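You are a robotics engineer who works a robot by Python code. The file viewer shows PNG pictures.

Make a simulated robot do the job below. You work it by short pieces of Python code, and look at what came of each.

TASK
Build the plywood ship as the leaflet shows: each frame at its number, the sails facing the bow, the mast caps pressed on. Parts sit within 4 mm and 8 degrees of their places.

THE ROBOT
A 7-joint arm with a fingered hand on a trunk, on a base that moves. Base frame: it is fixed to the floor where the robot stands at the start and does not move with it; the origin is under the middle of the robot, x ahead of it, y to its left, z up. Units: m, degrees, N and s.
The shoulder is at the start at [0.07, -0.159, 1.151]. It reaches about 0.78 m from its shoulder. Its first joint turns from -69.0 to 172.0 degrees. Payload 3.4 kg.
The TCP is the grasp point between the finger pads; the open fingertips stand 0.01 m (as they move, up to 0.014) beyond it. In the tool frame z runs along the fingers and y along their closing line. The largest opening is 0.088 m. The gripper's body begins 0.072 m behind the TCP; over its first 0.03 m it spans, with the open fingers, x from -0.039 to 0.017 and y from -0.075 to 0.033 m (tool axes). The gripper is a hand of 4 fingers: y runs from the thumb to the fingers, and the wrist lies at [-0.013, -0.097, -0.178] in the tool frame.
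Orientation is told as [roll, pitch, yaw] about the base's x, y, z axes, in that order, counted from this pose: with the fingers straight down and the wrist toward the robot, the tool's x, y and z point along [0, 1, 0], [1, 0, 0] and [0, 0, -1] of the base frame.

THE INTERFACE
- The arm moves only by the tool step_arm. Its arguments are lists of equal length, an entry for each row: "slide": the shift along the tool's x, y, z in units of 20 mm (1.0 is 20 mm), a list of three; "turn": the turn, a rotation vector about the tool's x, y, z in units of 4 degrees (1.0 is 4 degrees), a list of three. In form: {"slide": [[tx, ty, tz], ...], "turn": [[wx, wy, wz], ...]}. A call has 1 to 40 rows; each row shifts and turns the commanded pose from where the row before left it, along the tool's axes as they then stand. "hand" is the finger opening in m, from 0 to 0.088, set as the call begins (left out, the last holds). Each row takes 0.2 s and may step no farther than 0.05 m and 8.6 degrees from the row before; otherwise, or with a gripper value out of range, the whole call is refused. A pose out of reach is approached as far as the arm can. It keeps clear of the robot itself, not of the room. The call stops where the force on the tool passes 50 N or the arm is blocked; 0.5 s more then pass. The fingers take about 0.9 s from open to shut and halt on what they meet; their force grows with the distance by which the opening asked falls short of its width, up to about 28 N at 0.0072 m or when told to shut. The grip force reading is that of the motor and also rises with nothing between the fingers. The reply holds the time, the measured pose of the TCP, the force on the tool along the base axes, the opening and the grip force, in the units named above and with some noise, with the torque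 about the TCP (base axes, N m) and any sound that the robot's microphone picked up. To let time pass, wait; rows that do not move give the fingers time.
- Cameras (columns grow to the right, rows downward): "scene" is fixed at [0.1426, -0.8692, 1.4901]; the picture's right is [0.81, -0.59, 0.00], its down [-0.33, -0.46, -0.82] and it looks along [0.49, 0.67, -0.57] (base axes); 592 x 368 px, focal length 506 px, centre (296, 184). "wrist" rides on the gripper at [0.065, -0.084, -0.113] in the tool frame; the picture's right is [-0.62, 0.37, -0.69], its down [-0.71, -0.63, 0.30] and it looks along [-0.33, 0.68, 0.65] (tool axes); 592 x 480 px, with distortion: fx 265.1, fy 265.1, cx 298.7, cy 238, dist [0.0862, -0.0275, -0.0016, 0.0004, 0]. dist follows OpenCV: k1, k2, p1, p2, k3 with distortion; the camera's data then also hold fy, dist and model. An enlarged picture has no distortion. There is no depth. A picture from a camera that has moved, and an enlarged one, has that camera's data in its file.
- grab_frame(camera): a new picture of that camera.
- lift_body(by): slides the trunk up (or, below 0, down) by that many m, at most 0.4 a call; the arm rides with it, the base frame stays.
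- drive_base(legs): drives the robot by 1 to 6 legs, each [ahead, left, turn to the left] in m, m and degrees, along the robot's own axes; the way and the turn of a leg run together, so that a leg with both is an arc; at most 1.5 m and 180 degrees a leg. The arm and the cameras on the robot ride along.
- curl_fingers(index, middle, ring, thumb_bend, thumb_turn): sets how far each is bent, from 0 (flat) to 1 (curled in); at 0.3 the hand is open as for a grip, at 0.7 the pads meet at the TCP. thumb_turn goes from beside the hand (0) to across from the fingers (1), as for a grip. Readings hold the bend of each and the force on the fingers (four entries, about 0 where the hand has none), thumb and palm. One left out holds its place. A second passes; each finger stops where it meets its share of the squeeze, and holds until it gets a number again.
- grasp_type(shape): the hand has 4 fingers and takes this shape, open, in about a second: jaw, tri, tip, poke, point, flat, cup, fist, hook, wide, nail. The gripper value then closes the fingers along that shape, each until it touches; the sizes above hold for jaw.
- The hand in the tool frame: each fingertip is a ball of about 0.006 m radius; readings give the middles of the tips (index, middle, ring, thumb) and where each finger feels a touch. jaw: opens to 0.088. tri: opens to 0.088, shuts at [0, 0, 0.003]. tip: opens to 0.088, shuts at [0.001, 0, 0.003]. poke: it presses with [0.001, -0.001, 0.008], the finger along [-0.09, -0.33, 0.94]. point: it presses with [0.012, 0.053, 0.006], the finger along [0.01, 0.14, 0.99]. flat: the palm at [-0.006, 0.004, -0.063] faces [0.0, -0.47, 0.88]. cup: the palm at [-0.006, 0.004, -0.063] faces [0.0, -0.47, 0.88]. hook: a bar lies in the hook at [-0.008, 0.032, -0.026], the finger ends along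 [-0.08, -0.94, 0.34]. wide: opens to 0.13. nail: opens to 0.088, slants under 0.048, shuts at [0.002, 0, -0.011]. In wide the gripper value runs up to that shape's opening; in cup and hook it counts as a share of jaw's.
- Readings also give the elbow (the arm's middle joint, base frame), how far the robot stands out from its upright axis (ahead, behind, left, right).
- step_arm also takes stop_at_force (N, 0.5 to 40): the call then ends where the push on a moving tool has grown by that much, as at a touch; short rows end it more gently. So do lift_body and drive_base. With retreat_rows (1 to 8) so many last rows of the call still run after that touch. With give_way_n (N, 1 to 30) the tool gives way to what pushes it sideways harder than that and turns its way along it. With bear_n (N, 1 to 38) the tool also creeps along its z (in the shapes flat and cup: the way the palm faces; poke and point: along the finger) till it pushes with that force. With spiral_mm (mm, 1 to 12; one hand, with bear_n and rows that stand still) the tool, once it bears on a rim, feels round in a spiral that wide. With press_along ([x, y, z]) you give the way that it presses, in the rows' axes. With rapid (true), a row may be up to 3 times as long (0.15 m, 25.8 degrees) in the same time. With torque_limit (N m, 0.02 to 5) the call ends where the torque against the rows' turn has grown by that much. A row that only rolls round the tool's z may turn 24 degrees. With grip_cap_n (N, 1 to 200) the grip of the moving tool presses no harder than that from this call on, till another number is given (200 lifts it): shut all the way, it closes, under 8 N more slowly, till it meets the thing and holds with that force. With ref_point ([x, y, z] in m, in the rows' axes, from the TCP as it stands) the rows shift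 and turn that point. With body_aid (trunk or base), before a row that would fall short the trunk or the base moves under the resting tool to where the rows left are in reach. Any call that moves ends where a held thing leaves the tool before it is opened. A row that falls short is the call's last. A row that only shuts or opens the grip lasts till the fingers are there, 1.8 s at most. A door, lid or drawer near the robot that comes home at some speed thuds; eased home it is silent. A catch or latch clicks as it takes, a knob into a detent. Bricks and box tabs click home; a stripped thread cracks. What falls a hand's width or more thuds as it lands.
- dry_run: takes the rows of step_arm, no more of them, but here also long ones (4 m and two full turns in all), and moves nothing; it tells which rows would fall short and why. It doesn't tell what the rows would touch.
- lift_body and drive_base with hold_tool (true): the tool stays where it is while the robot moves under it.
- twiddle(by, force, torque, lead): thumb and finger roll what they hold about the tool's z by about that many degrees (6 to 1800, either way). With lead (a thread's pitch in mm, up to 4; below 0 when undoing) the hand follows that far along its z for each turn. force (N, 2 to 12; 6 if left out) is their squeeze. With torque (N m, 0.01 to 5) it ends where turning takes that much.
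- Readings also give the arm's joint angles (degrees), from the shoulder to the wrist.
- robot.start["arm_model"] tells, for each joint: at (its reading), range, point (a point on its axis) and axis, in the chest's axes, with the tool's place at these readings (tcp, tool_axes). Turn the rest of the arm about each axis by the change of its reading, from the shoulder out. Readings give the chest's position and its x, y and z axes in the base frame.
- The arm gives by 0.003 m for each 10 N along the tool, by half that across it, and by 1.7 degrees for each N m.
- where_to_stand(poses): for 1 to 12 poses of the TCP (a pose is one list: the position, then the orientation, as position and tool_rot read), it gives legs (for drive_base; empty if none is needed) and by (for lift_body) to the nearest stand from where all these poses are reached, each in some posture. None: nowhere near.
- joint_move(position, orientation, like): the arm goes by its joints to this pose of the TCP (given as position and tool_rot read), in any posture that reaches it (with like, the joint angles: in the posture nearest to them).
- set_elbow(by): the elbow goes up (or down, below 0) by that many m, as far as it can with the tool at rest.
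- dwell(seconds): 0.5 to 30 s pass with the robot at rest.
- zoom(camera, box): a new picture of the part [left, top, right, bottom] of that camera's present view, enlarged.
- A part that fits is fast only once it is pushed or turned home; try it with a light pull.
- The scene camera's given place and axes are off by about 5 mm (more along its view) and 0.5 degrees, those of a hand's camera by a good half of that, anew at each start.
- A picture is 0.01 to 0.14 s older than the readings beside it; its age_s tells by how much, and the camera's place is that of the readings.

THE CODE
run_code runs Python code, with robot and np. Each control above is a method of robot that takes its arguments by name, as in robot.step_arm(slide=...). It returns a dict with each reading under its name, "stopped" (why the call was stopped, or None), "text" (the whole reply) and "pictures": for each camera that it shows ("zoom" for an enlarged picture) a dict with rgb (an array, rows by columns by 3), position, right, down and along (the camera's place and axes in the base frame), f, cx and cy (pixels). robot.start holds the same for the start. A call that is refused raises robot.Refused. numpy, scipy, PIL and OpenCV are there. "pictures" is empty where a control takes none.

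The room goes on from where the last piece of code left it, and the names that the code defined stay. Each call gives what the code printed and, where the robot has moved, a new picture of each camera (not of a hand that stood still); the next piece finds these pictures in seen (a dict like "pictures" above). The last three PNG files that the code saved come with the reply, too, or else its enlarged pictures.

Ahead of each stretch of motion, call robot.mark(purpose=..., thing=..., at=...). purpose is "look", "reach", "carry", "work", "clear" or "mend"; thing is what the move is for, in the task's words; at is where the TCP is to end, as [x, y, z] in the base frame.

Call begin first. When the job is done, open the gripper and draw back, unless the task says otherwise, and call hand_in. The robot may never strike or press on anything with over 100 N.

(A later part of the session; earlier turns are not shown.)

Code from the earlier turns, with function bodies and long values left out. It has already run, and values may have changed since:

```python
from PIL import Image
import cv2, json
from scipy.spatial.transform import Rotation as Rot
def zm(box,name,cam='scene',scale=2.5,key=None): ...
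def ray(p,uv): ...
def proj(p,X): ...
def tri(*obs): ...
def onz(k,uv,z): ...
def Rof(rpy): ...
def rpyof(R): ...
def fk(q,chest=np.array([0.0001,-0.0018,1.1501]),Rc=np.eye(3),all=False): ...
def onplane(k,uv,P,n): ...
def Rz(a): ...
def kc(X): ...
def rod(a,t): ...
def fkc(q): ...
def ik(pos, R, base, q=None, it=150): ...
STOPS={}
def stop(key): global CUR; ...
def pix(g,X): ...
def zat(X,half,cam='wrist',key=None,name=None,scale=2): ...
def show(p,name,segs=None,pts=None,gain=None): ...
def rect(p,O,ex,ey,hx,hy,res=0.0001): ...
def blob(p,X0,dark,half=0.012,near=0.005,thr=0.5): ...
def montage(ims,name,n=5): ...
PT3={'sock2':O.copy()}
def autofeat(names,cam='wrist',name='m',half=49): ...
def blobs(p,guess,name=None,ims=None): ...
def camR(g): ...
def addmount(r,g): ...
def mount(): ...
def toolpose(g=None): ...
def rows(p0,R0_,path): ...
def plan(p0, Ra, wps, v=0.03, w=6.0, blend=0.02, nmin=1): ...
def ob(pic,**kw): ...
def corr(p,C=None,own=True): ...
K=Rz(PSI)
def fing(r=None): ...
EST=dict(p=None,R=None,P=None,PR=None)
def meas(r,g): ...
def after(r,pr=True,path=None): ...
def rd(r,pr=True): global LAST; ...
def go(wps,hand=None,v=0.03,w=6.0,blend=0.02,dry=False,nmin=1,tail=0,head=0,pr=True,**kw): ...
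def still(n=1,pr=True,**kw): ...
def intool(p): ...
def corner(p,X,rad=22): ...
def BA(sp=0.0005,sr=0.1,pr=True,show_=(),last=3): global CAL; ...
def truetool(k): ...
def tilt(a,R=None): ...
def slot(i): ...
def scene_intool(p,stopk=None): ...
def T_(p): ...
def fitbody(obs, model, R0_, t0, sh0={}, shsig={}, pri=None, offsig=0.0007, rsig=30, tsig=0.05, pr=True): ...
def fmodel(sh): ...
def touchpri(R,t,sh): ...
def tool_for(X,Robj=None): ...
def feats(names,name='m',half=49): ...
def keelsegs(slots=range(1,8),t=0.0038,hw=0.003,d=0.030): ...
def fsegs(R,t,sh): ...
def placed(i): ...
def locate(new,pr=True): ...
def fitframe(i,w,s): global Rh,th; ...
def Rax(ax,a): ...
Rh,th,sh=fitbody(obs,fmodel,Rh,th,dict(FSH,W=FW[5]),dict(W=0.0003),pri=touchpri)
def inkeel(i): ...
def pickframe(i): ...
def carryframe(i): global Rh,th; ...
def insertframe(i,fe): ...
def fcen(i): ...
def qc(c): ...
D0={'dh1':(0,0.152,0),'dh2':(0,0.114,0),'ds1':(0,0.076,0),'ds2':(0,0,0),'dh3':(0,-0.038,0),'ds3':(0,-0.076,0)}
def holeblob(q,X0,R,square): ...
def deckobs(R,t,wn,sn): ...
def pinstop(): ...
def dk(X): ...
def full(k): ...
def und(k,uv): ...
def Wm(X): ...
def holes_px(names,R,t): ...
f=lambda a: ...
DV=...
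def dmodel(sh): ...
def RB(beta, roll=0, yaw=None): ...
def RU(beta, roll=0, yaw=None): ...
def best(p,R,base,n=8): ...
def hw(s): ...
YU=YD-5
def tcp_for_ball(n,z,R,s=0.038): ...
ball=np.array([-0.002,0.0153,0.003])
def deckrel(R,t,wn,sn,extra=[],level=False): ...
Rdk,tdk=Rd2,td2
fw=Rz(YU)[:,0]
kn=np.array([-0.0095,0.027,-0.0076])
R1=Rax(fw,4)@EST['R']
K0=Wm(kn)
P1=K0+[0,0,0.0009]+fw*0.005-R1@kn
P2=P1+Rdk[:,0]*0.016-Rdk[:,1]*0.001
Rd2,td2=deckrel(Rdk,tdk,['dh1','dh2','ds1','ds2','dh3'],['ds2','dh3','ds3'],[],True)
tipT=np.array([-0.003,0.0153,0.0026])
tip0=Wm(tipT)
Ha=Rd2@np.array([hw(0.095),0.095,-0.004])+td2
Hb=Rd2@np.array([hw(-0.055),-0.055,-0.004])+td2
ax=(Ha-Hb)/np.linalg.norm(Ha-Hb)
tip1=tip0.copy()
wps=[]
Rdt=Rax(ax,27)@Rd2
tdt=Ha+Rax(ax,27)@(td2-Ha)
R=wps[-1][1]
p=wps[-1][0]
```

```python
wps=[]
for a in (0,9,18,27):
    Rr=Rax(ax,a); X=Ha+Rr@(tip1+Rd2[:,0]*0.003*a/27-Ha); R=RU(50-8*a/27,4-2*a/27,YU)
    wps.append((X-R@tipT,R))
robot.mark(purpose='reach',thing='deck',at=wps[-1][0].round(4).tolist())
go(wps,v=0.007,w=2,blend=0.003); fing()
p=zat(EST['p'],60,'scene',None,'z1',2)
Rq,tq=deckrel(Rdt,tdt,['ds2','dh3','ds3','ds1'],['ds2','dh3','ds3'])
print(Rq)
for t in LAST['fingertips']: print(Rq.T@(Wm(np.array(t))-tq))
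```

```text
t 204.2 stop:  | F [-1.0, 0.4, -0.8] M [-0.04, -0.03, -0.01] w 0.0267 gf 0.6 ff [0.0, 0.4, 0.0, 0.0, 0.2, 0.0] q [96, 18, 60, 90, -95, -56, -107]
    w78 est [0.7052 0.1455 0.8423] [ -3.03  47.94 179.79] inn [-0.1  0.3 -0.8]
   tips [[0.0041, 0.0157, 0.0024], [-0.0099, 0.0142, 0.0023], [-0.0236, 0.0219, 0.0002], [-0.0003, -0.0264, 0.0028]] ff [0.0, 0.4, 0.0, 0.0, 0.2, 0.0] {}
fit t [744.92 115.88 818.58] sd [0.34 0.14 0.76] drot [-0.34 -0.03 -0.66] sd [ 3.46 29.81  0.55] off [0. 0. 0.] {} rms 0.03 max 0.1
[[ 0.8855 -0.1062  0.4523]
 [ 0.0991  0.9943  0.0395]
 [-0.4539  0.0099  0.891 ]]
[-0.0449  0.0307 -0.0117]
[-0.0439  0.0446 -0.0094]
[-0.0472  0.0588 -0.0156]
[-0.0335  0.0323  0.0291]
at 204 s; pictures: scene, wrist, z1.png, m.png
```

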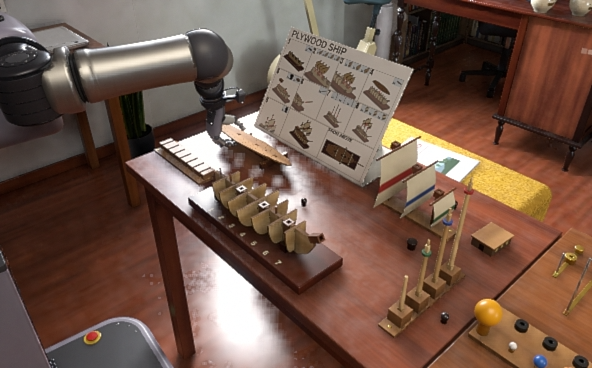

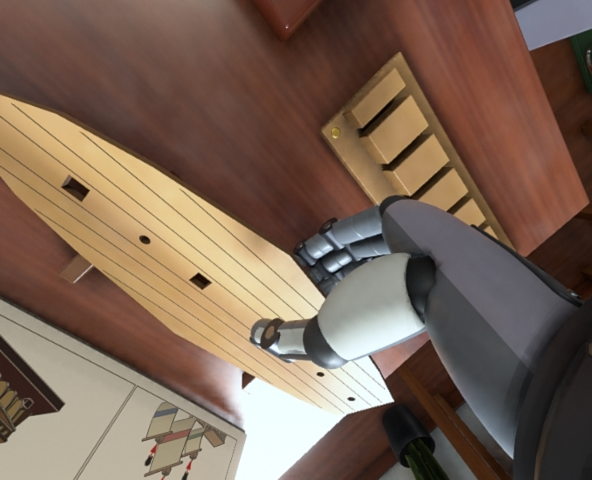

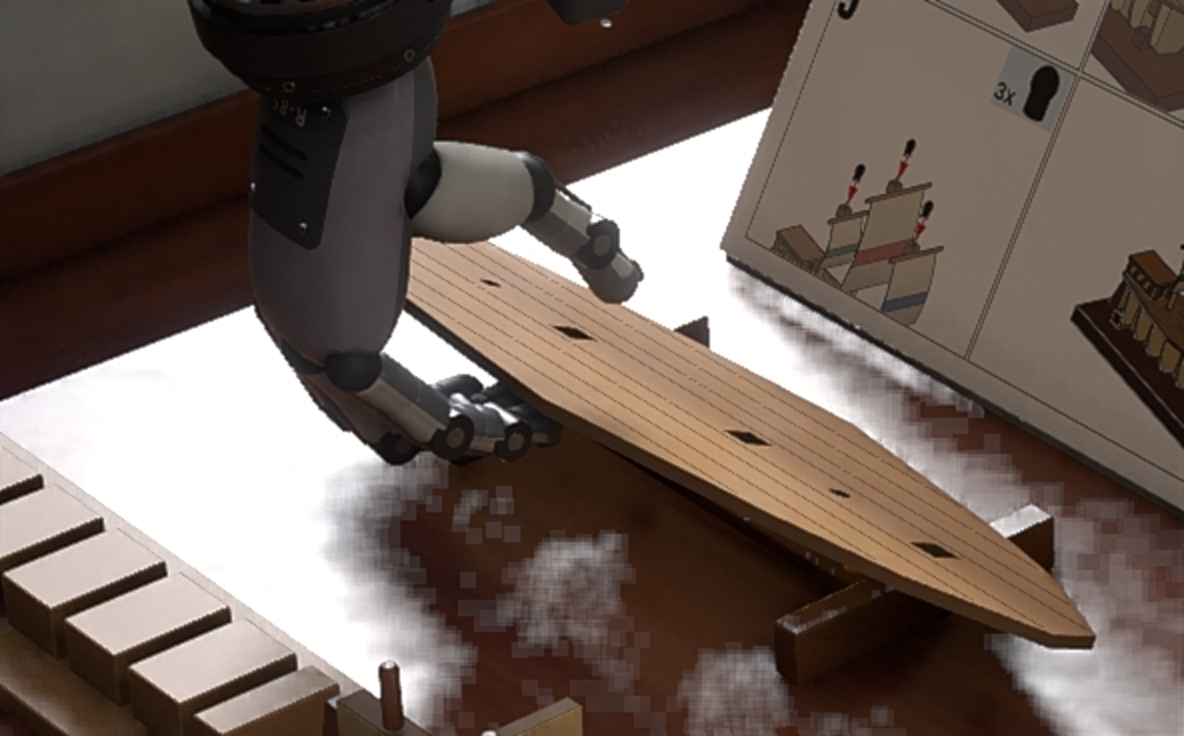

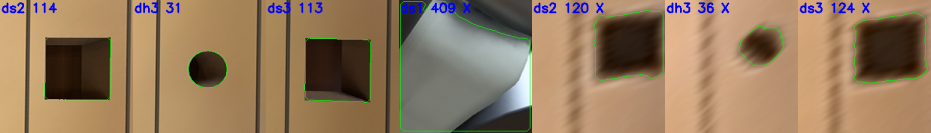

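```python
after(robot.curl_fingers(thumb_bend=1.0,ring=0.33),path=[(EST['p'],EST['R'])]); fing(); print(LAST['bend'])
print(LAST['text'])
p=zat(EST['p'],45,'scene',None,'z1',2)
Rq,tq=deckrel(Rq,tq,['ds2','dh3','ds3'],['ds2','dh3','ds3'])
for t in LAST['fingertips']: print(Rq.T@(Wm(np.array(t))-tq))
```

```text
t 205.6 stop:  | F [0.5, 0.3, -0.1] M [0.02, 0.0, -0.02] w 0.0013 gf 8.7 ff [4.7, 3.9, 0.1, 0.0, 7.9, 0.0] q [96, 17, 60, 90, -95, -56, -107]
   extra {'mean force': [0.09, -0.03, -0.19], 'touch': [[0.0056, 0.0176, 0.0003], [-0.008, 0.0141, 0.0014], None, [0.0011, 0.0132, -0.003]]}
    w79 est [0.7052 0.1455 0.8422] [ -3.04  47.93 179.83] inn [ 0.2  0.3 -0.2]
   tips [[0.0049, 0.0191, 0.0042], [-0.0079, 0.018, 0.0042], [-0.0229, 0.044, -0.0003], [0.0044, 0.0098, -0.0087]] ff [4.7, 3.9, 0.1, 0.0, 7.9, 0.0] {'touch': [[0.0056, 0.0176, 0.0003], [-0.008, 0.0141, 0.0014], None, [0.0011, 0.0132, -0.003]]}
[0.58, 0.59, 0.36, 0.82, 1.0]
t: 205.6
position: [0.7057, 0.1458, 0.8419]
tool_rot: [-3.0, 47.9, 180.0]
contact_force: [0.5, 0.3, -0.1]
mean force: [0.09, -0.03, -0.19]
moment: [0.02, 0.0, -0.02]
gripper_width: 0.0013
grasp_force: 8.7
shape: fingers
bend: [0.58, 0.59, 0.36, 0.82, 1.0]
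finger forces: [4.7, 3.9, 0.1, 0.0, 7.9, 0.0]
fingertips: [[0.0049, 0.0191, 0.0042], [-0.0079, 0.018, 0.0042], [-0.0229, 0.044, -0.0003], [0.0044, 0.0098, -0.0087]]
touch: [[0.0056, 0.0176, 0.0003], [-0.008, 0.0141, 0.0014], -, [0.0011, 0.0132, -0.003]]
joint angles: [95.6, 17.4, 59.7, 89.6, -95.0, -55.9, -106.8]
elbow: [0.5196, -0.0814, 1.1716]
trunk travel left (down, up): [-0.778, 0.062]
robot x, y, heading: [0.175, 0.1351, 0.4]
stands out: [0.532, 0.243, 0.251, 0.292]
chest position: [0.1756, 0.1353, 1.158]
chest axes: [[1.0, 0.004, -0.001], [-0.004, 1.0, 0.0007], [0.001, -0.0007, 1.0]]
fit t [742.27 113.4  816.92] sd [17.73 11.41 45.34] drot [0. 0. 0.] sd [30. 30. 30.] off [ 0.  0. -0.] {} rms 0.0 max 0.0
[-0.0422  0.0323 -0.0127]
[-0.0412  0.045  -0.011 ]
[-0.0515  0.0619 -0.034 ]
[-0.0522  0.0327 -0.0004]
at 206 s; pictures: scene, wrist, z1.png, m.png
```

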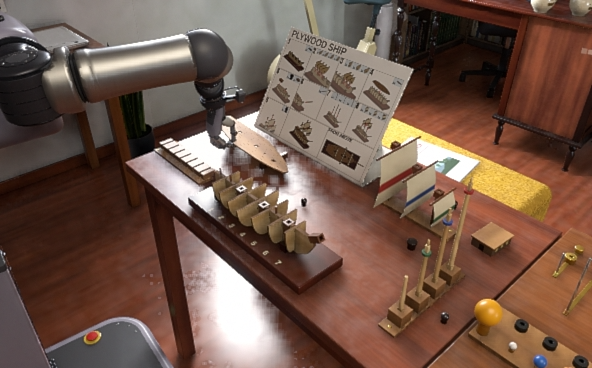

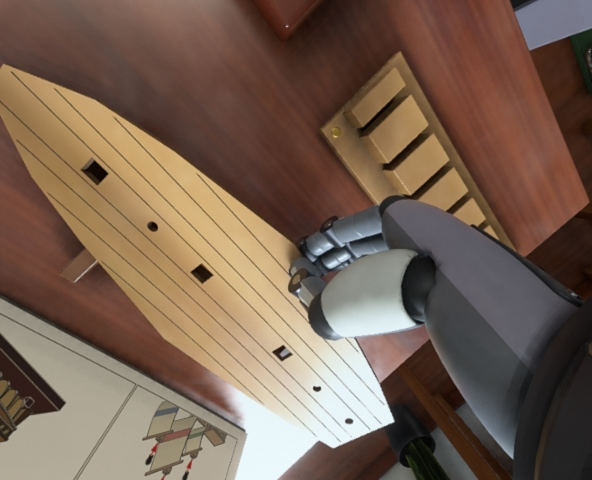

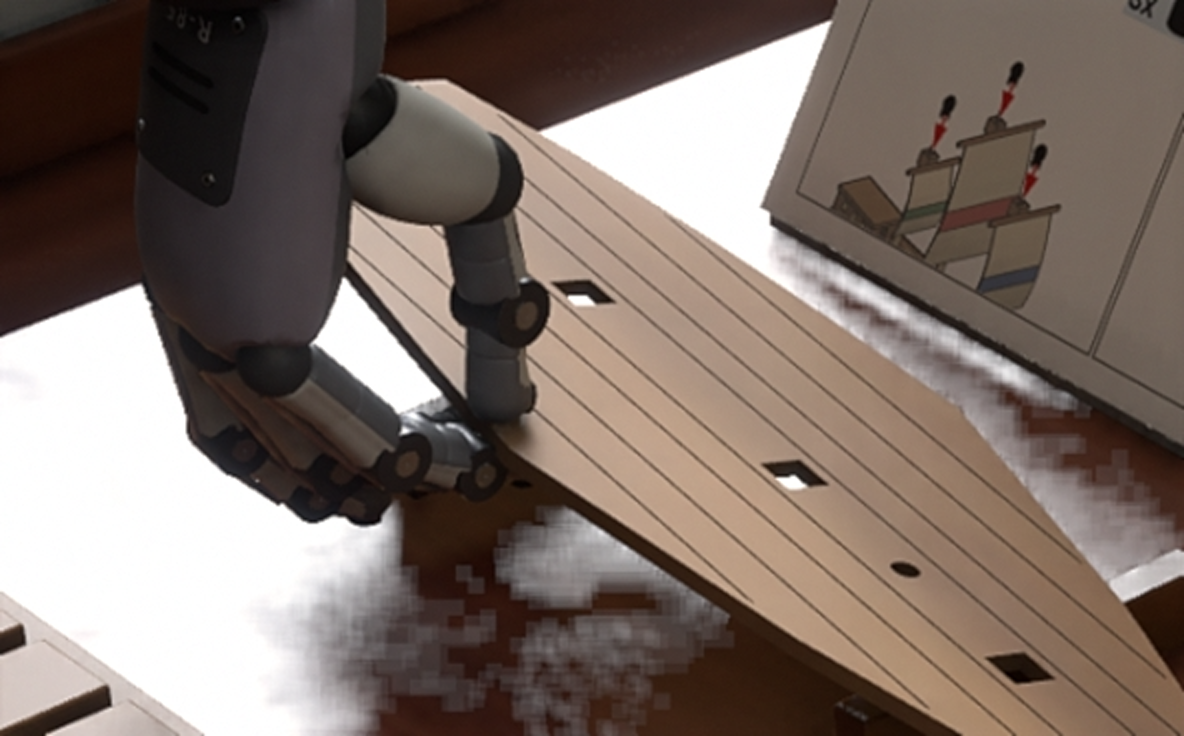

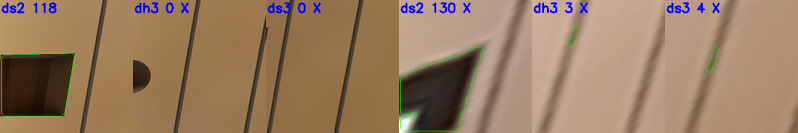

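```python
q=corr(full(CUR))
d={k:und(CUR,v) for k,v in dict(ds3=(95,171),dh3=(153,227),ds2=(202,273),ds1=(283,353),dh2=(317,389),dh1=(349,421),sn=(393,420),sf=(333,447),vf=(165,337)).items()}
Rq,tq,_=fitbody([(q,False,d)],dmodel,Rq,tq)
Rq,tq=deckrel(Rq,tq,['ds2','dh3','ds3','ds1','dh2','dh1'],['ds2','dh3','ds3','ds1'],extra=[(q,False,{k:d[k] for k in('sn','sf','vf')})])
print(Rq,tq)
for t in LAST['fingertips']: print(Rq.T@(Wm(np.array(t))-tq))
M=dmodel(0)
for k in DV: print(k,Rq@M[k]+tq)
ss=np.linspace(-0.1313,0.1678,60); outl=[np.array([sg*hw(s),s,0]) for sg in(1,-1) for s in (ss if sg>0 else ss[::-1])]
def decksegs(R,t): return [(R@a+t,R@b+t) for a,b in zip(outl,outl[1:]+outl[:1])]
p=zat(tq,80,'scene'); show(corr(p),'z1',decksegs(Rq,tq))
q['scale']=1; 
p=zat(Wm(np.array([0,0.015,0])),60,'wrist',None,'z2')
```

```text
fit t [741.33 113.06 817.69] sd [0.38 0.27 0.76] drot [  6.8  -10.28  -4.91] sd [0.38 0.6  0.17] off [0. 0. 0.] {} rms 0.51 max 1.0
fit t [741.6  113.07 817.73] sd [0.09 0.07 0.18] drot [0.01 0.23 0.03] sd [0.1  0.57 0.09] off [0.4 0.3 0.8] {} rms 0.51 max 1.4
[[ 0.9574 -0.0321  0.2871]
 [ 0.0639  0.9927 -0.1023]
 [-0.2817  0.1163  0.9524]] [0.7416 0.1131 0.8177]
[-0.0442  0.0299 -0.009 ]
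[-0.0435  0.0428 -0.0091]
[-0.0585  0.0563 -0.0317]
[-0.0518  0.0317  0.0048]
vn [0.6864 0.1278 0.8359]
vf [0.7956 0.1351 0.8038]
sn [0.7106 0.2779 0.8448]
sf [0.7619 0.2814 0.8297]
bn [ 0.7381 -0.0178  0.8047]
bf [ 0.7535 -0.0168  0.8002]
at 206 s; pictures: m.png, z1.png, z2.png
```

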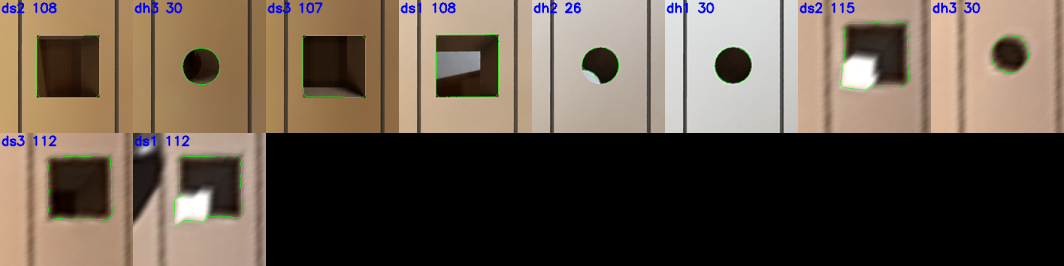

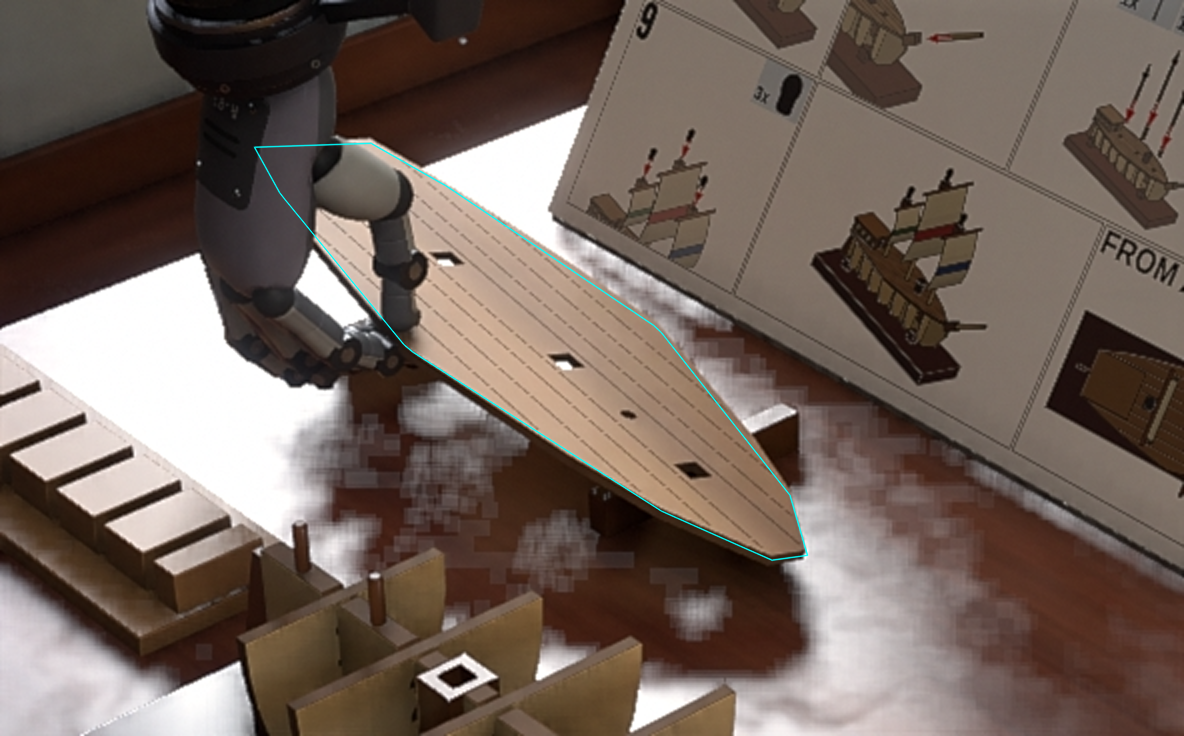

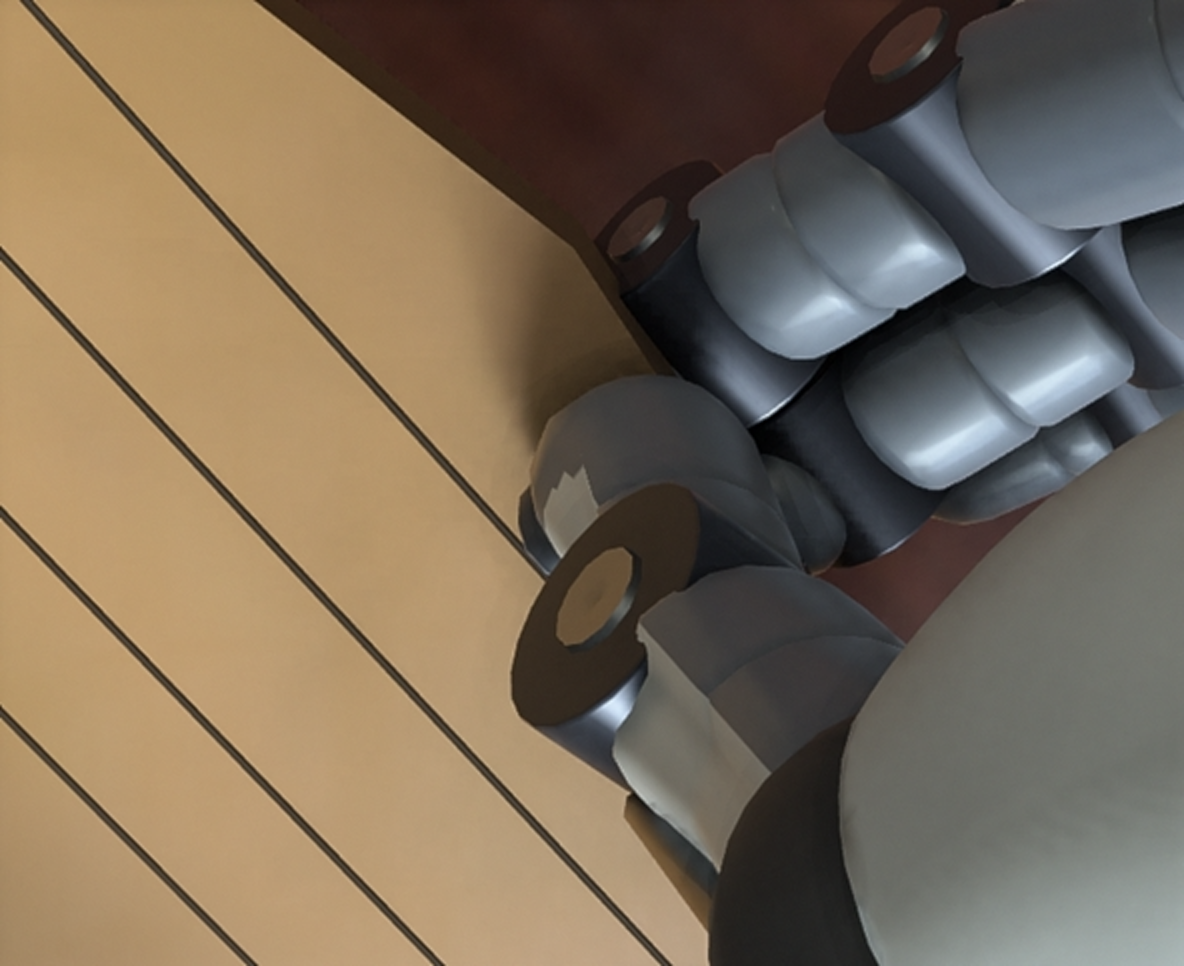

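```python
def sethold(R,t):
    global Rh,th
    Rh=EST['R'].T@R; th=EST['R'].T@(t-EST['p']); print('in hand th',(th*1000).round(1),'rv',np.degrees(Rot.from_matrix(Rh).as_rotvec()).round(2))
sethold(Rq,tq); Rh_a,th_a=Rh.copy(),th.copy()
Rt=Rz(4.5)@Rh.T
pt=EST['p']+[0,0,0.012]
robot.mark(purpose='carry',thing='deck',at=pt.round(4).tolist())
go([(pt,Rt)],v=0.008,w=3); fing(); print(LAST['bend'])
def deckmeas(wn=['ds2','dh3','ds3','ds1','dh2','dh1'],sn=['ds2','dh3','ds3','ds1'],extra=[]):
    global Rq,tq
    Rq,tq=deckrel(EST['R']@Rh,Wm(th),wn,sn,extra=extra)
    print(np.degrees(Rot.from_matrix(K.T@Rq).as_rotvec()).round(2),tq)
    for t in LAST['fingertips']: print('  tip',(1000*Rq.T@(Wm(np.array(t))-tq)).round(1))
deckmeas()
p=zat(tq,80,'scene'); show(corr(p),'z1',decksegs(Rq,tq))
```

```text
in hand th [34.6 -6.3 41.7] rv [ 90.1  -87.37  59.94]
t 207.7 stop:  | F [0.9, 0.4, -1.2] M [0.0, 0.01, 0.0] w 0.0028 gf 10.6 ff [6.5, 4.3, 0.0, 0.0, 9.8, 0.0] q [100, 14, 52, 100, -119, -57, -83]
   extra {'touch': [[0.0059, 0.0192, -0.002], [-0.0086, 0.0143, 0.0017], None, [0.0001, 0.015, -0.0047]]}
    w80 est [0.7053 0.1457 0.8543] [  10.4    64.13 -167.22] inn [0.1 0.7 0.3]
   tips [[0.0046, 0.02, 0.0045], [-0.0095, 0.0176, 0.0035], [-0.0231, 0.0472, 0.0003], [0.0048, 0.0118, -0.0111]] ff [6.5, 4.3, 0.0, 0.0, 9.8, 0.0] {'touch': [[0.0059, 0.0192, -0.002], [-0.0086, 0.0143, 0.0017], None, [0.0001, 0.015, -0.0047]]}
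[0.56, 0.59, 0.34, 0.81, 1.0]
fit t [748.   113.92 845.01] sd [0.73 0.14 0.94] drot [1.64 0.13 1.51] sd [ 2.85 29.87  0.75] off [0.3 0.6 1.2] {} rms 0.41 max 1.0
[ 1.64 -0.04  0.3 ] [0.748  0.1139 0.845 ]
  tip [-44.   29.8 -11.1]
  tip [-43.2  44.1 -10.1]
  tip [-58.3  55.6 -36.7]
  tip [-54.5  31.6   2.9]
at 208 s; pictures: scene, wrist, m.png, z1.png
```

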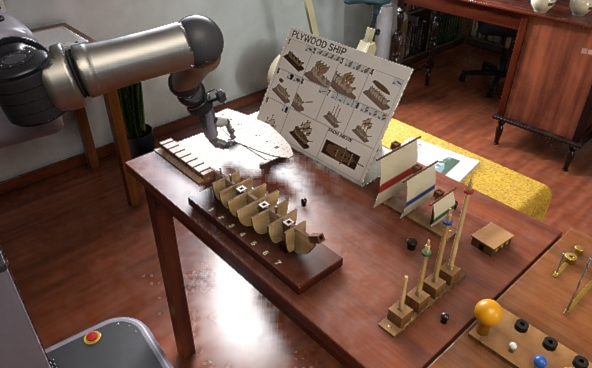

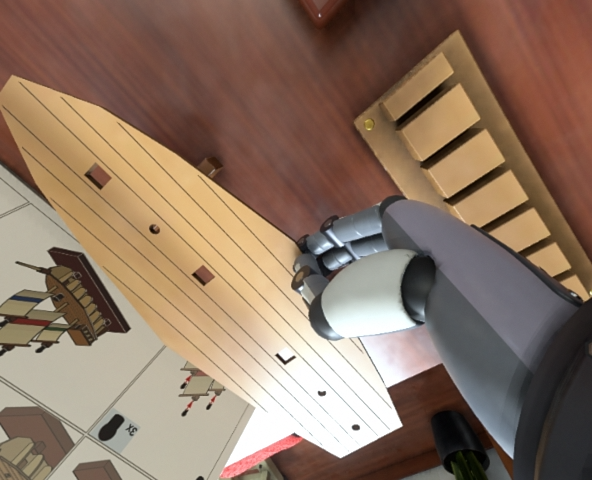

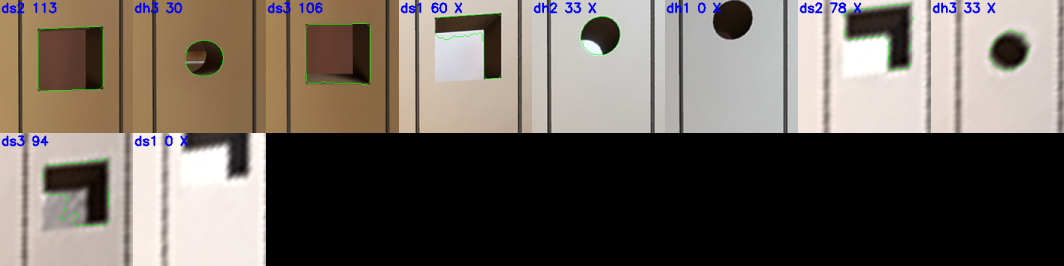

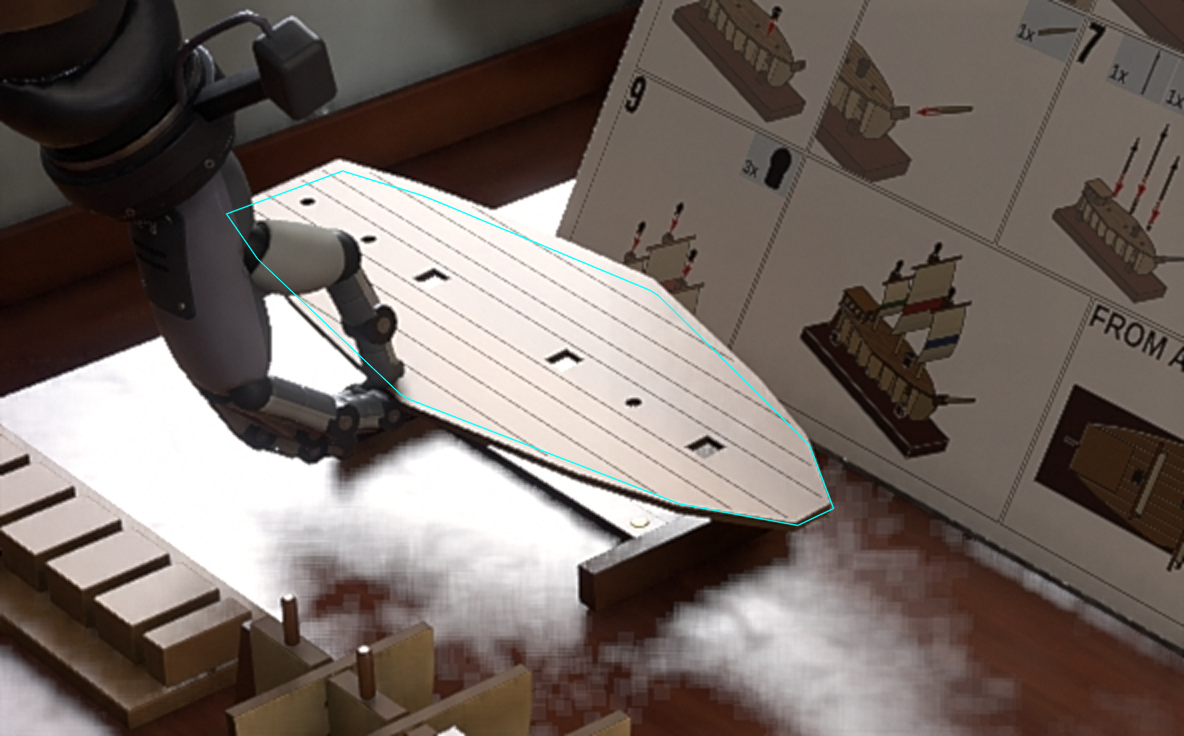

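```python
q=corr(full(CUR))
d={k:und(CUR,v) for k,v in dict(ds3=(98,176),dh3=(155,229),ds2=(203,275),ds1=(286,356),dh2=(322,393),dh1=(355,427),sn=(402,425),sf=(340,458),vf=(165,345),bn=(13,75)).items()}
Rq,tq,_=fitbody([(q,False,d)],dmodel,Rq,tq)
qs=corr(p); ds=dict(sf=(338,159),vf=(648,273),dh1=(308,202),dh2=(369,239),dh3=(633,402),bf=(833,508))
Rq,tq=deckrel(Rq,tq,['ds2','dh3','ds3','ds1','dh2','dh1'],['dh3','dh2','dh1'],extra=[(q,False,{k:d[k] for k in('sn','sf','vf')}),(qs,True,{k:np.array(ds[k],float) for k in('sf','vf')})])
print(np.degrees(Rot.from_matrix(K.T@Rq).as_rotvec()).round(2),tq)
for t in LAST['fingertips']: print('  tip',(1000*Rq.T@(Wm(np.array(t))-tq)).round(1))
for t in LAST['touch']:
    if t: print('  touch',(1000*Rq.T@(Wm(np.array(t))-tq)).round(1))
print(hw(0.03),hw(0.036),hw(0.044))
p2=zat(Wm(np.array([0,0.015,0])),50,'scene',None,'z1')
p2=zat(Wm(np.array([0,0.015,0])),50,'wrist',None,'z2')
```

```text
fit t [748.34 113.72 844.26] sd [0.29 0.28 0.28] drot [ 1.05 -4.02  0.21] sd [0.18 0.59 0.16] off [0. 0. 0.] {} rms 0.56 max 1.2
fit t [748.02 113.85 845.  ] sd [0.14 0.08 0.16] drot [-0.29 -0.75 -0.24] sd [0.1  0.46 0.08] off [-0.2  1.1  1.5] {} rms 0.81 max 2.5
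[ 1.89 -4.87  0.36] [0.748  0.1138 0.845 ]
  tip [-44.7  29.9  -7.5]
  tip [-43.9  44.2  -6.6]
  tip [-61.1  55.6 -31.9]
  tip [-54.   31.8   7.4]
  touch [-50.   29.3  -3.4]
  touch [-43.8  43.7  -2.7]
  touch [-49.9  35.6   0.9]
0.055086725663716814 0.05408849557522124 0.052757522123893806
at 208 s; pictures: m.png, z1.png, z2.png
```

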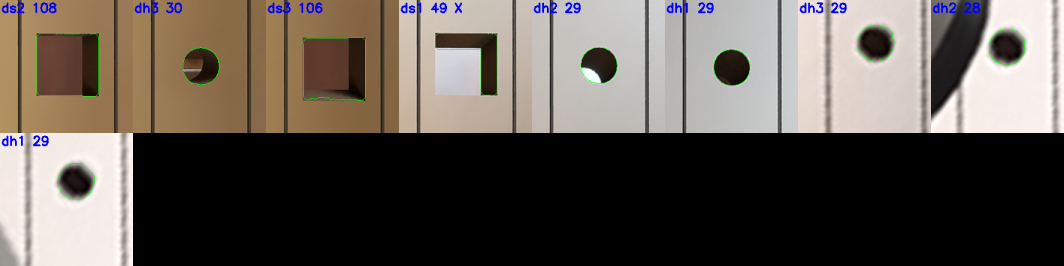

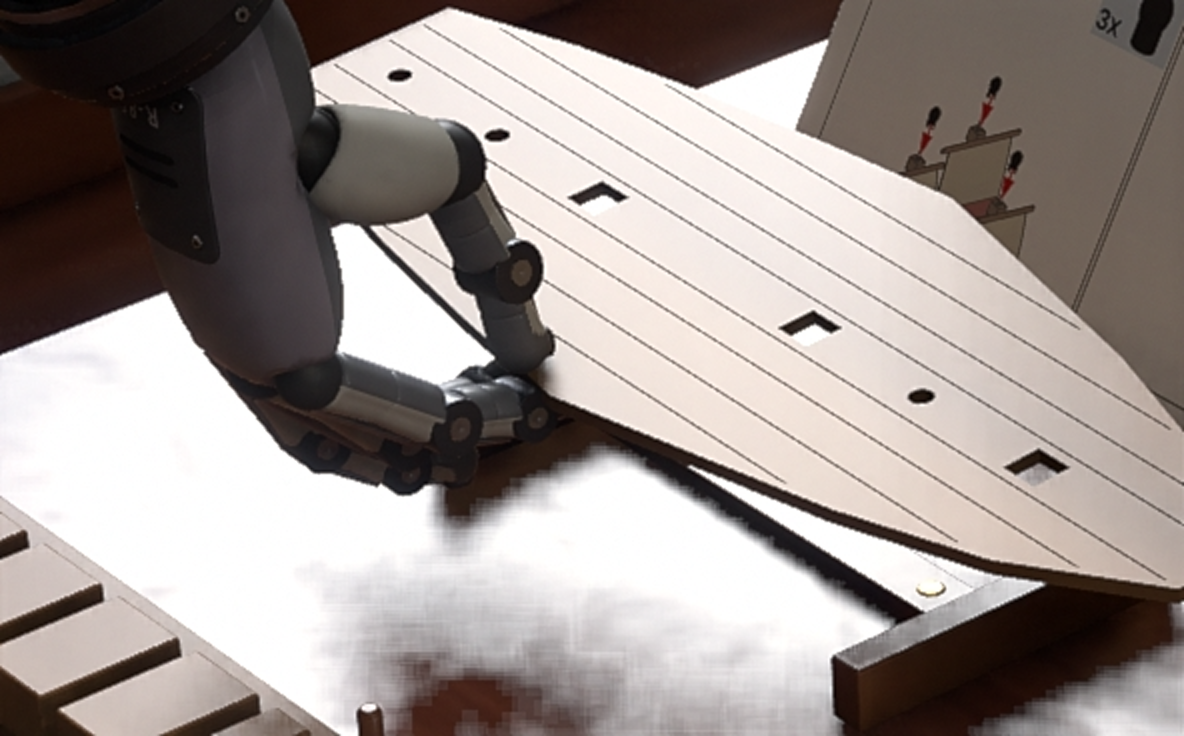

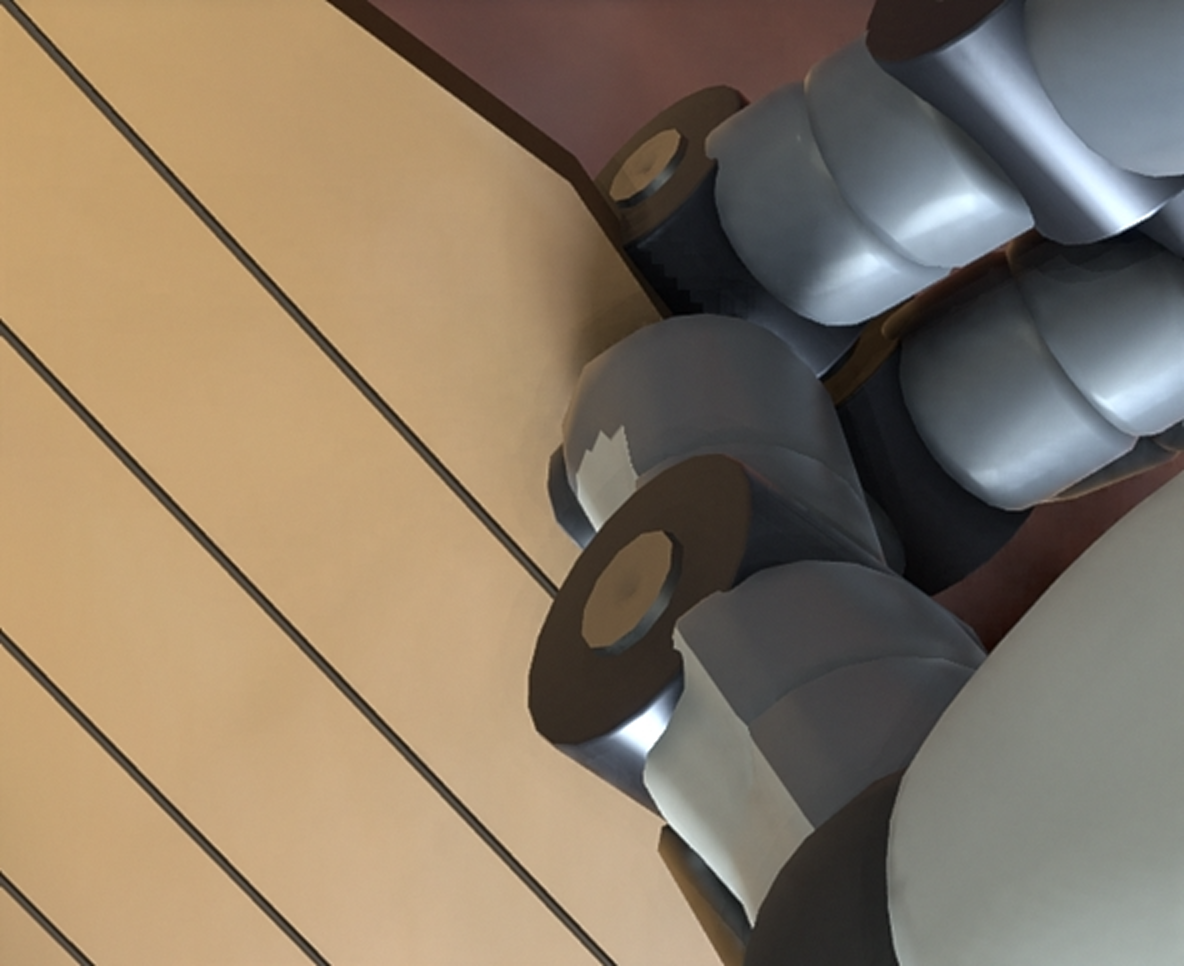

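```python
pa=zat(Wm(np.array([0,0.015,0])),50,'wrist'); fa=STOPS[CUR]['cam']['rgb'].copy()
r=robot.dwell(seconds=1.0); print(r['t'],r['fingertips'],r['touch'],r['finger forces'],r['bend'])
pb=zat(Wm(np.array([0,0.015,0])),50,'wrist')
a=pa['rgb'].astype(float).mean(2);b=pb['rgb'].astype(float).mean(2)
Image.fromarray(cv2.resize(np.stack([a,b,b],2).astype(np.uint8),None,fx=2,fy=2)).save('z1.png')
fb=robot.grab_frame(camera='wrist')['pictures']['wrist']['rgb']
a=fa.astype(float).mean(2);b=fb.astype(float).mean(2)
Image.fromarray(cv2.resize(np.stack([a,b,b],2).astype(np.uint8),None,fx=2,fy=2)).save('z2.png')
```

```text
208.7 [[0.0046, 0.02, 0.0045], [-0.0095, 0.0176, 0.0035], [-0.0231, 0.0472, 0.0003], [0.0048, 0.0118, -0.0111]] [[0.0057, 0.019, -0.0026], [-0.0091, 0.0144, 0.0018], None, [-0.0001, 0.0151, -0.0058]] [6.4, 4.3, 0.0, 0.0, 10.0, 0.0] [0.56, 0.59, 0.34, 0.81, 1.0]
at 209 s; pictures: scene, wrist, z1.png, z2.png
```

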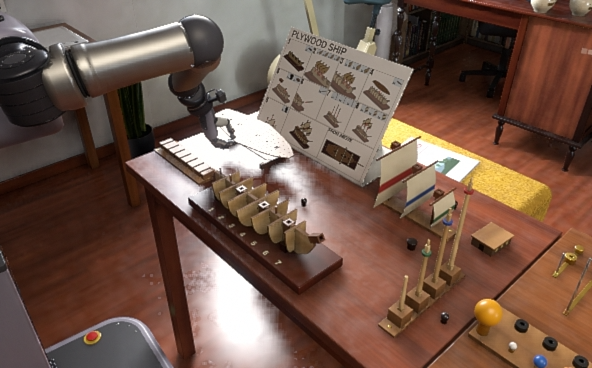

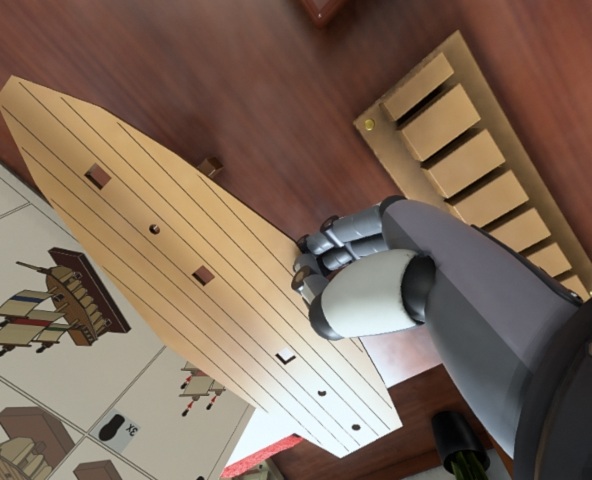

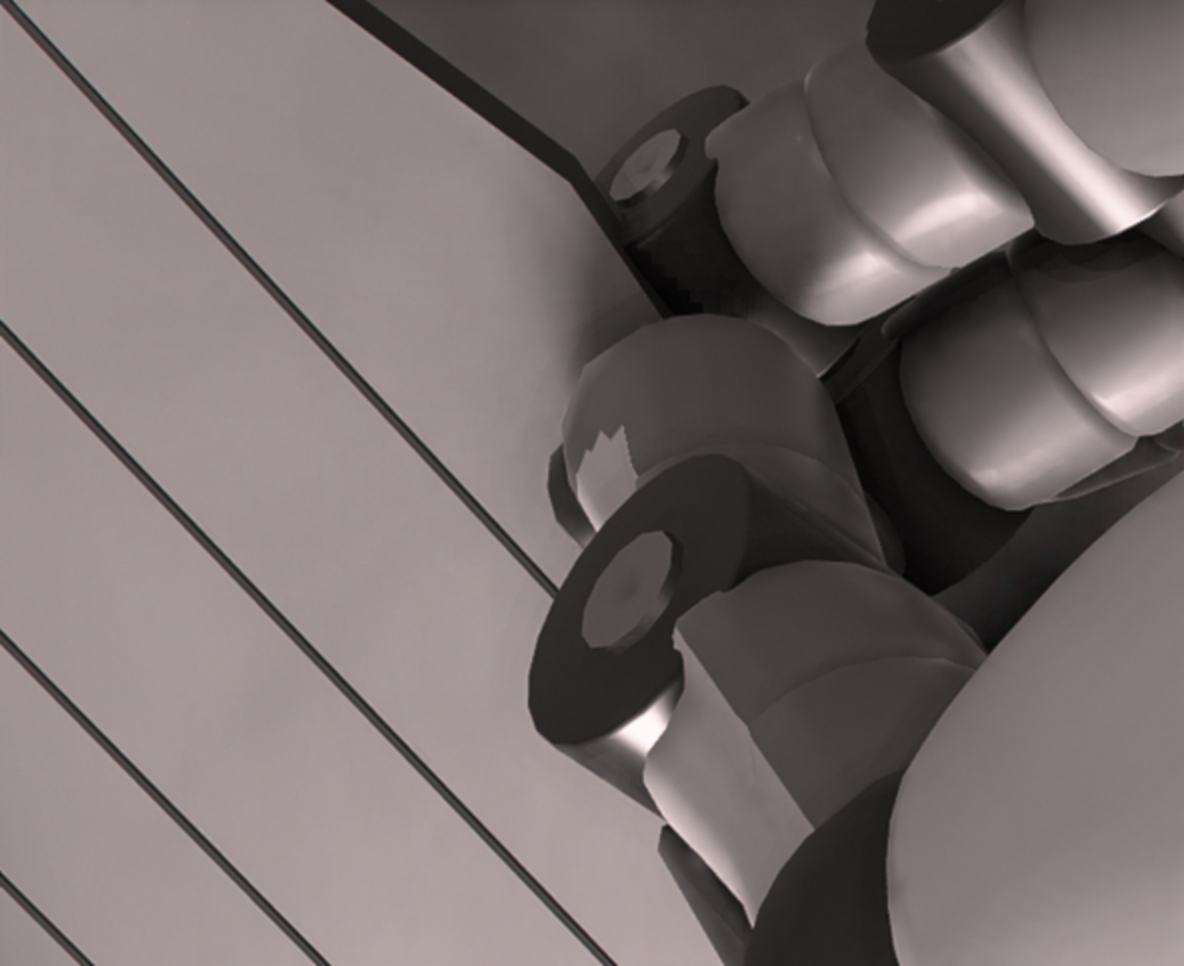

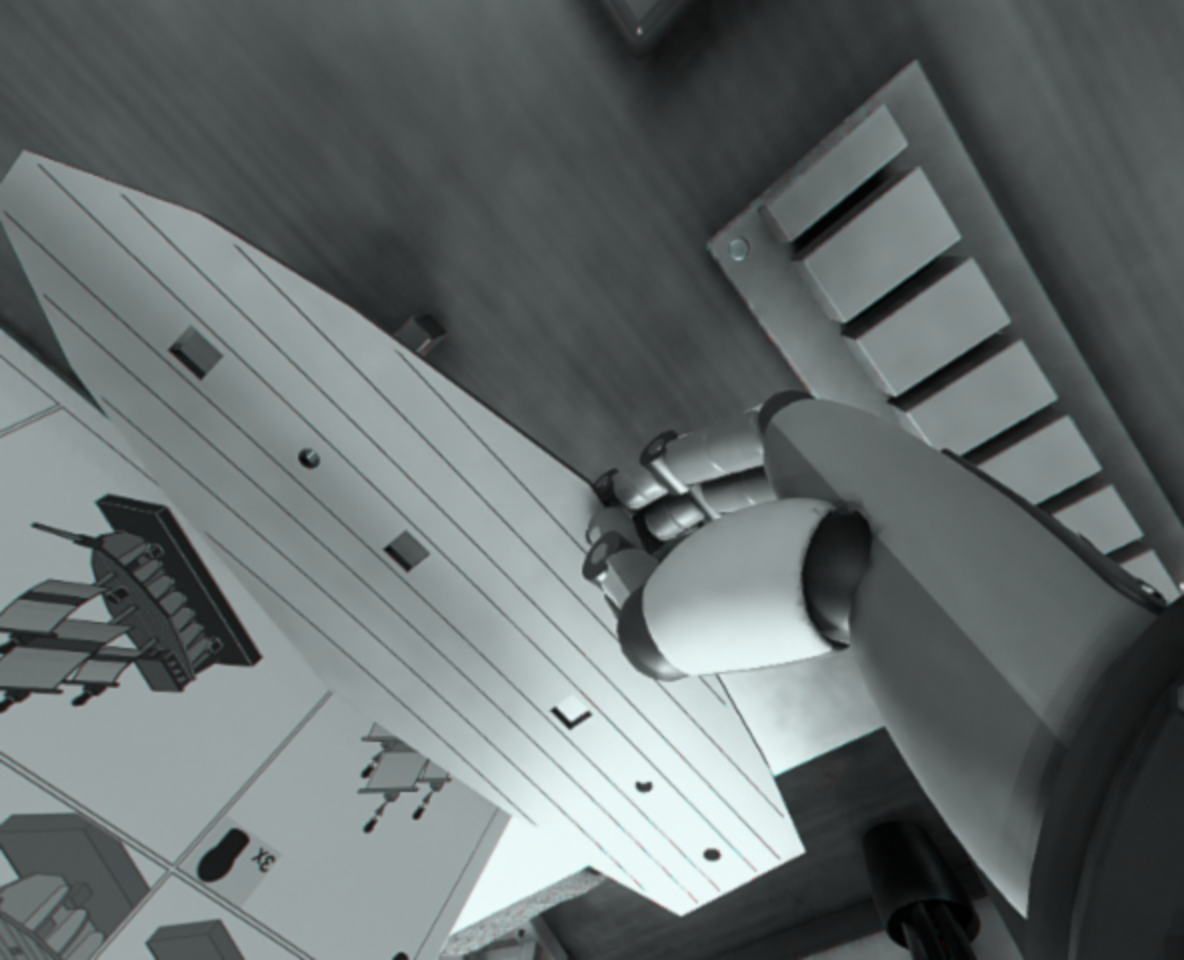

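```python
sethold(Rq,tq); Rh_b,th_b=Rh.copy(),th.copy()
S2=PT3['sock2'].copy(); print(S2, [(k,PT3[k].round(4)) for k in PT3 if 'peg' in k or 'sock' in k])
pH,RH=tool_for([S2[0],S2[1],0.905]); print(pH,rpyof(RH))
print([ (j['range']) for j in robot.start['arm_model']['joints']] if 'joints' in robot.start['arm_model'] else robot.start['arm_model'])
for bx,by in [(0.01,-0.15),(0.06,-0.2),(0.1,-0.2),(0.15,-0.2),(0.2,-0.2),(0.1,-0.28),(0.15,-0.28),(0.2,-0.28)]:
    print(bx,by,end=' ')
    go([(pH+[0.175-bx,0.135-by,0],RH),(pH+[0.175-bx,0.135-by,-0.035],RH)],dry=True)
```

```text
in hand th [33.5 -6.8 42. ] rv [ 94.08 -91.48  59.45]
[ 0.5796 -0.1717  0.8703] [('sock2', array([ 0.5796, -0.1717,  0.8703])), ('sock1', array([ 0.5721, -0.0959,  0.8703])), ('sock3', array([ 0.5869, -0.2474,  0.8703])), ('peg1t', array([ 0.565 , -0.0197,  0.8858])), ('peg2t', array([ 0.5685, -0.0577,  0.8859])), ('peg3t', array([ 0.5832, -0.2091,  0.8859]))]
[ 0.5379 -0.1392  0.9164] [  12.9151   59.0399 -165.3613]
{'at': [164.13, 11.61, -72.5, 125.64, -110.68, 50.64, 56.07], 'range': [[-66.0, 170.0], [-23.0, 147.0], [-147.0, 147.0], [2.0, 144.0], [-164.0, 164.0], [-115.0, 115.0], [-172.0, 172.0]], 'point': [[0.0701, -0.0904, 0.0004], [0.0701, -0.1571, 0.0005], [0.0926, -0.1738, 0.0796], [0.1518, -0.2397, 0.2565], [0.1653, -0.32, 0.2025], [0.1726, -0.4478, 0.0504], [0.2056, -0.4479, 0.0065]], 'axis': [[0.0, -1.0, 0.0015], [0.9619, -0.0004, -0.2735], [0.2679, -0.1999, 0.9425], [0.9339, 0.2943, -0.2031], [0.0363, -0.6431, -0.765], [0.6627, -0.5575, 0.5001], [0.6014, -0.0018, -0.7989]], 'slides': [False, False, False, False, False, False, False], 'tcp': [0.2694, -0.4356, -0.1275], 'tool_axes': [[0.0004, 1.0, -0.0019], [1.0, -0.0004, -0.0005], [-0.0005, -0.0019, -1.0]]}
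0.01 -0.15 6 every row is in reach

0.06 -0.2 7 every row is in reach

0.1 -0.2 8 every row is in reach

0.15 -0.2 9 every row is in reach

0.2 -0.2 11 every row is in reach

0.1 -0.28 9 every row is in reach

0.15 -0.28 10 every row is in reach

0.2 -0.28 12 every row is in reach
at 209 s; pictures: scene, wrist
```

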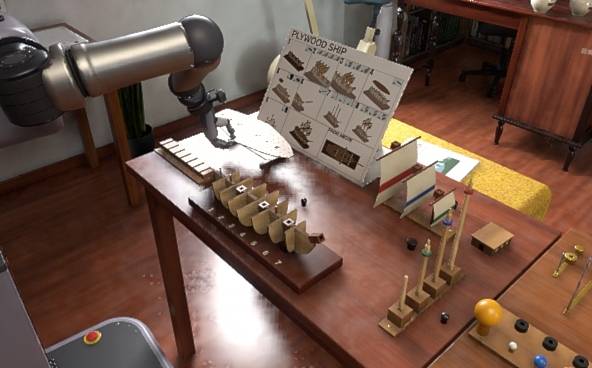

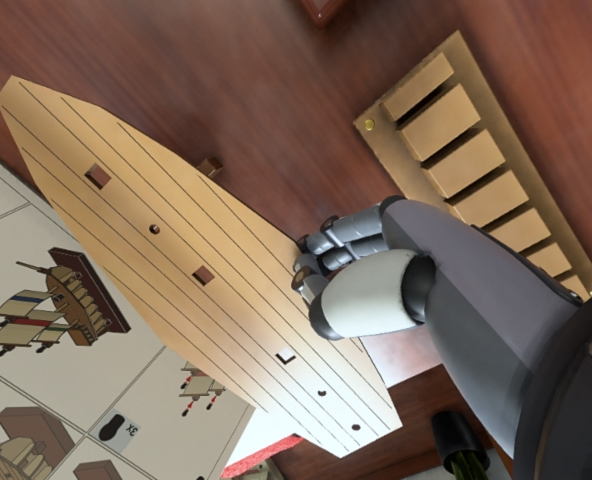

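```python
p0=EST['p']
wps=[([p0[0]-0.02,p0[1]-0.02,0.955],RH),(pH+[-0.005,0.02,0.04],RH),(pH,RH),(pH+[0,0,-0.035],RH)]
go(wps,v=0.025,dry=True)
def simpath(wps,base,q=None,v=0.03):
    q=np.array(LAST['joint angles'] if q is None else q,float); out=[]
    for p,R in plan(EST['p'],EST['R'],wps,v,6.0):
        q,e,m,el=ik(p,R,base,q,it=25); out.append((q,e,m,el))
    return out
for q,e,m,el in simpath(wps,(0.175,0.135,0.4,1.157))[::2]: print(q.round(0),round(e,4),round(m),el)
for bx,by in [(0.1,-0.15),(0.15,-0.15),(0.2,-0.2),(0.2,-0.28)]:
    print(bx,by,[(q.round(0),round(e,4),round(m),el) for q,e,m,el in simpath([(pH+[0.175-bx,0.135-by,-0.03],RH)],(0.175,0.135,0.4,1.157))[-1:]])
```

```text
21 would fall short: row 14, 15, 16, 17 (row 14: joint 4 at its end (1 is at the shoulder); short by 0.024 m and 0.0 degrees; the last pose is in reach with the trunk moved by 0.05 m; with body_aid the robot looks for a place from which the rows are in reach)

[ 105.   12.   48.  101. -115.  -54.  -82.] 0.0 35 [ 0.5198 -0.0565  1.2118]
[ 115.   13.   47.  107. -104.  -53.  -87.] 0.0 36 [ 0.5052 -0.0629  1.2589]
[123.  19.  49. 113. -97. -56. -93.] 0.0 31 [ 0.4857 -0.0901  1.2879]
[ 127.   29.   45.  125. -102.  -57.  -91.] 0.0 19 [ 0.4625 -0.1387  1.2937]
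[ 130.   43.   41.  135. -109.  -60.  -93.] 0.0 9 [ 0.4283 -0.1955  1.2825]
[ 133.   62.   37.  143. -115.  -67. -102.] 0.0 1 [ 0.3719 -0.2584  1.2423]
[ 126.   89.   45.  144. -120.  -79. -121.] 0.041 0 [ 0.2786 -0.3009  1.1551]
[ 103.  104.   64.  144. -124.  -75. -133.] 0.046 0 [ 0.2107 -0.2997  1.1366]
[  88.  100.   66.  144. -134.  -64. -130.] 0.0071 0 [ 0.2227 -0.3016  1.147 ]
0.1 -0.15 [(array([ 114.,    9.,   48.,  119., -110.,  -58.,  -70.]), np.float64(0.0), 25, array([ 0.5087, -0.0447,  1.2555]))]
0.15 -0.15 [(array([ 114.,    8.,   50.,  128., -113.,  -63.,  -60.]), np.float64(0.0), 16, array([ 0.5089, -0.0376,  1.2562]))]
0.2 -0.2 [(array([ 109.,   -2.,   58.,  127., -110.,  -71.,  -52.]), np.float64(0.0), 17, array([0.5145, 0.0136, 1.2337]))]
0.2 -0.28 [(array([ 101.,  -12.,   66.,  110., -106.,  -78.,  -58.]), np.float64(0.0), 11, array([0.5106, 0.0654, 1.1967]))]
at 209 s; pictures: scene, wrist
```

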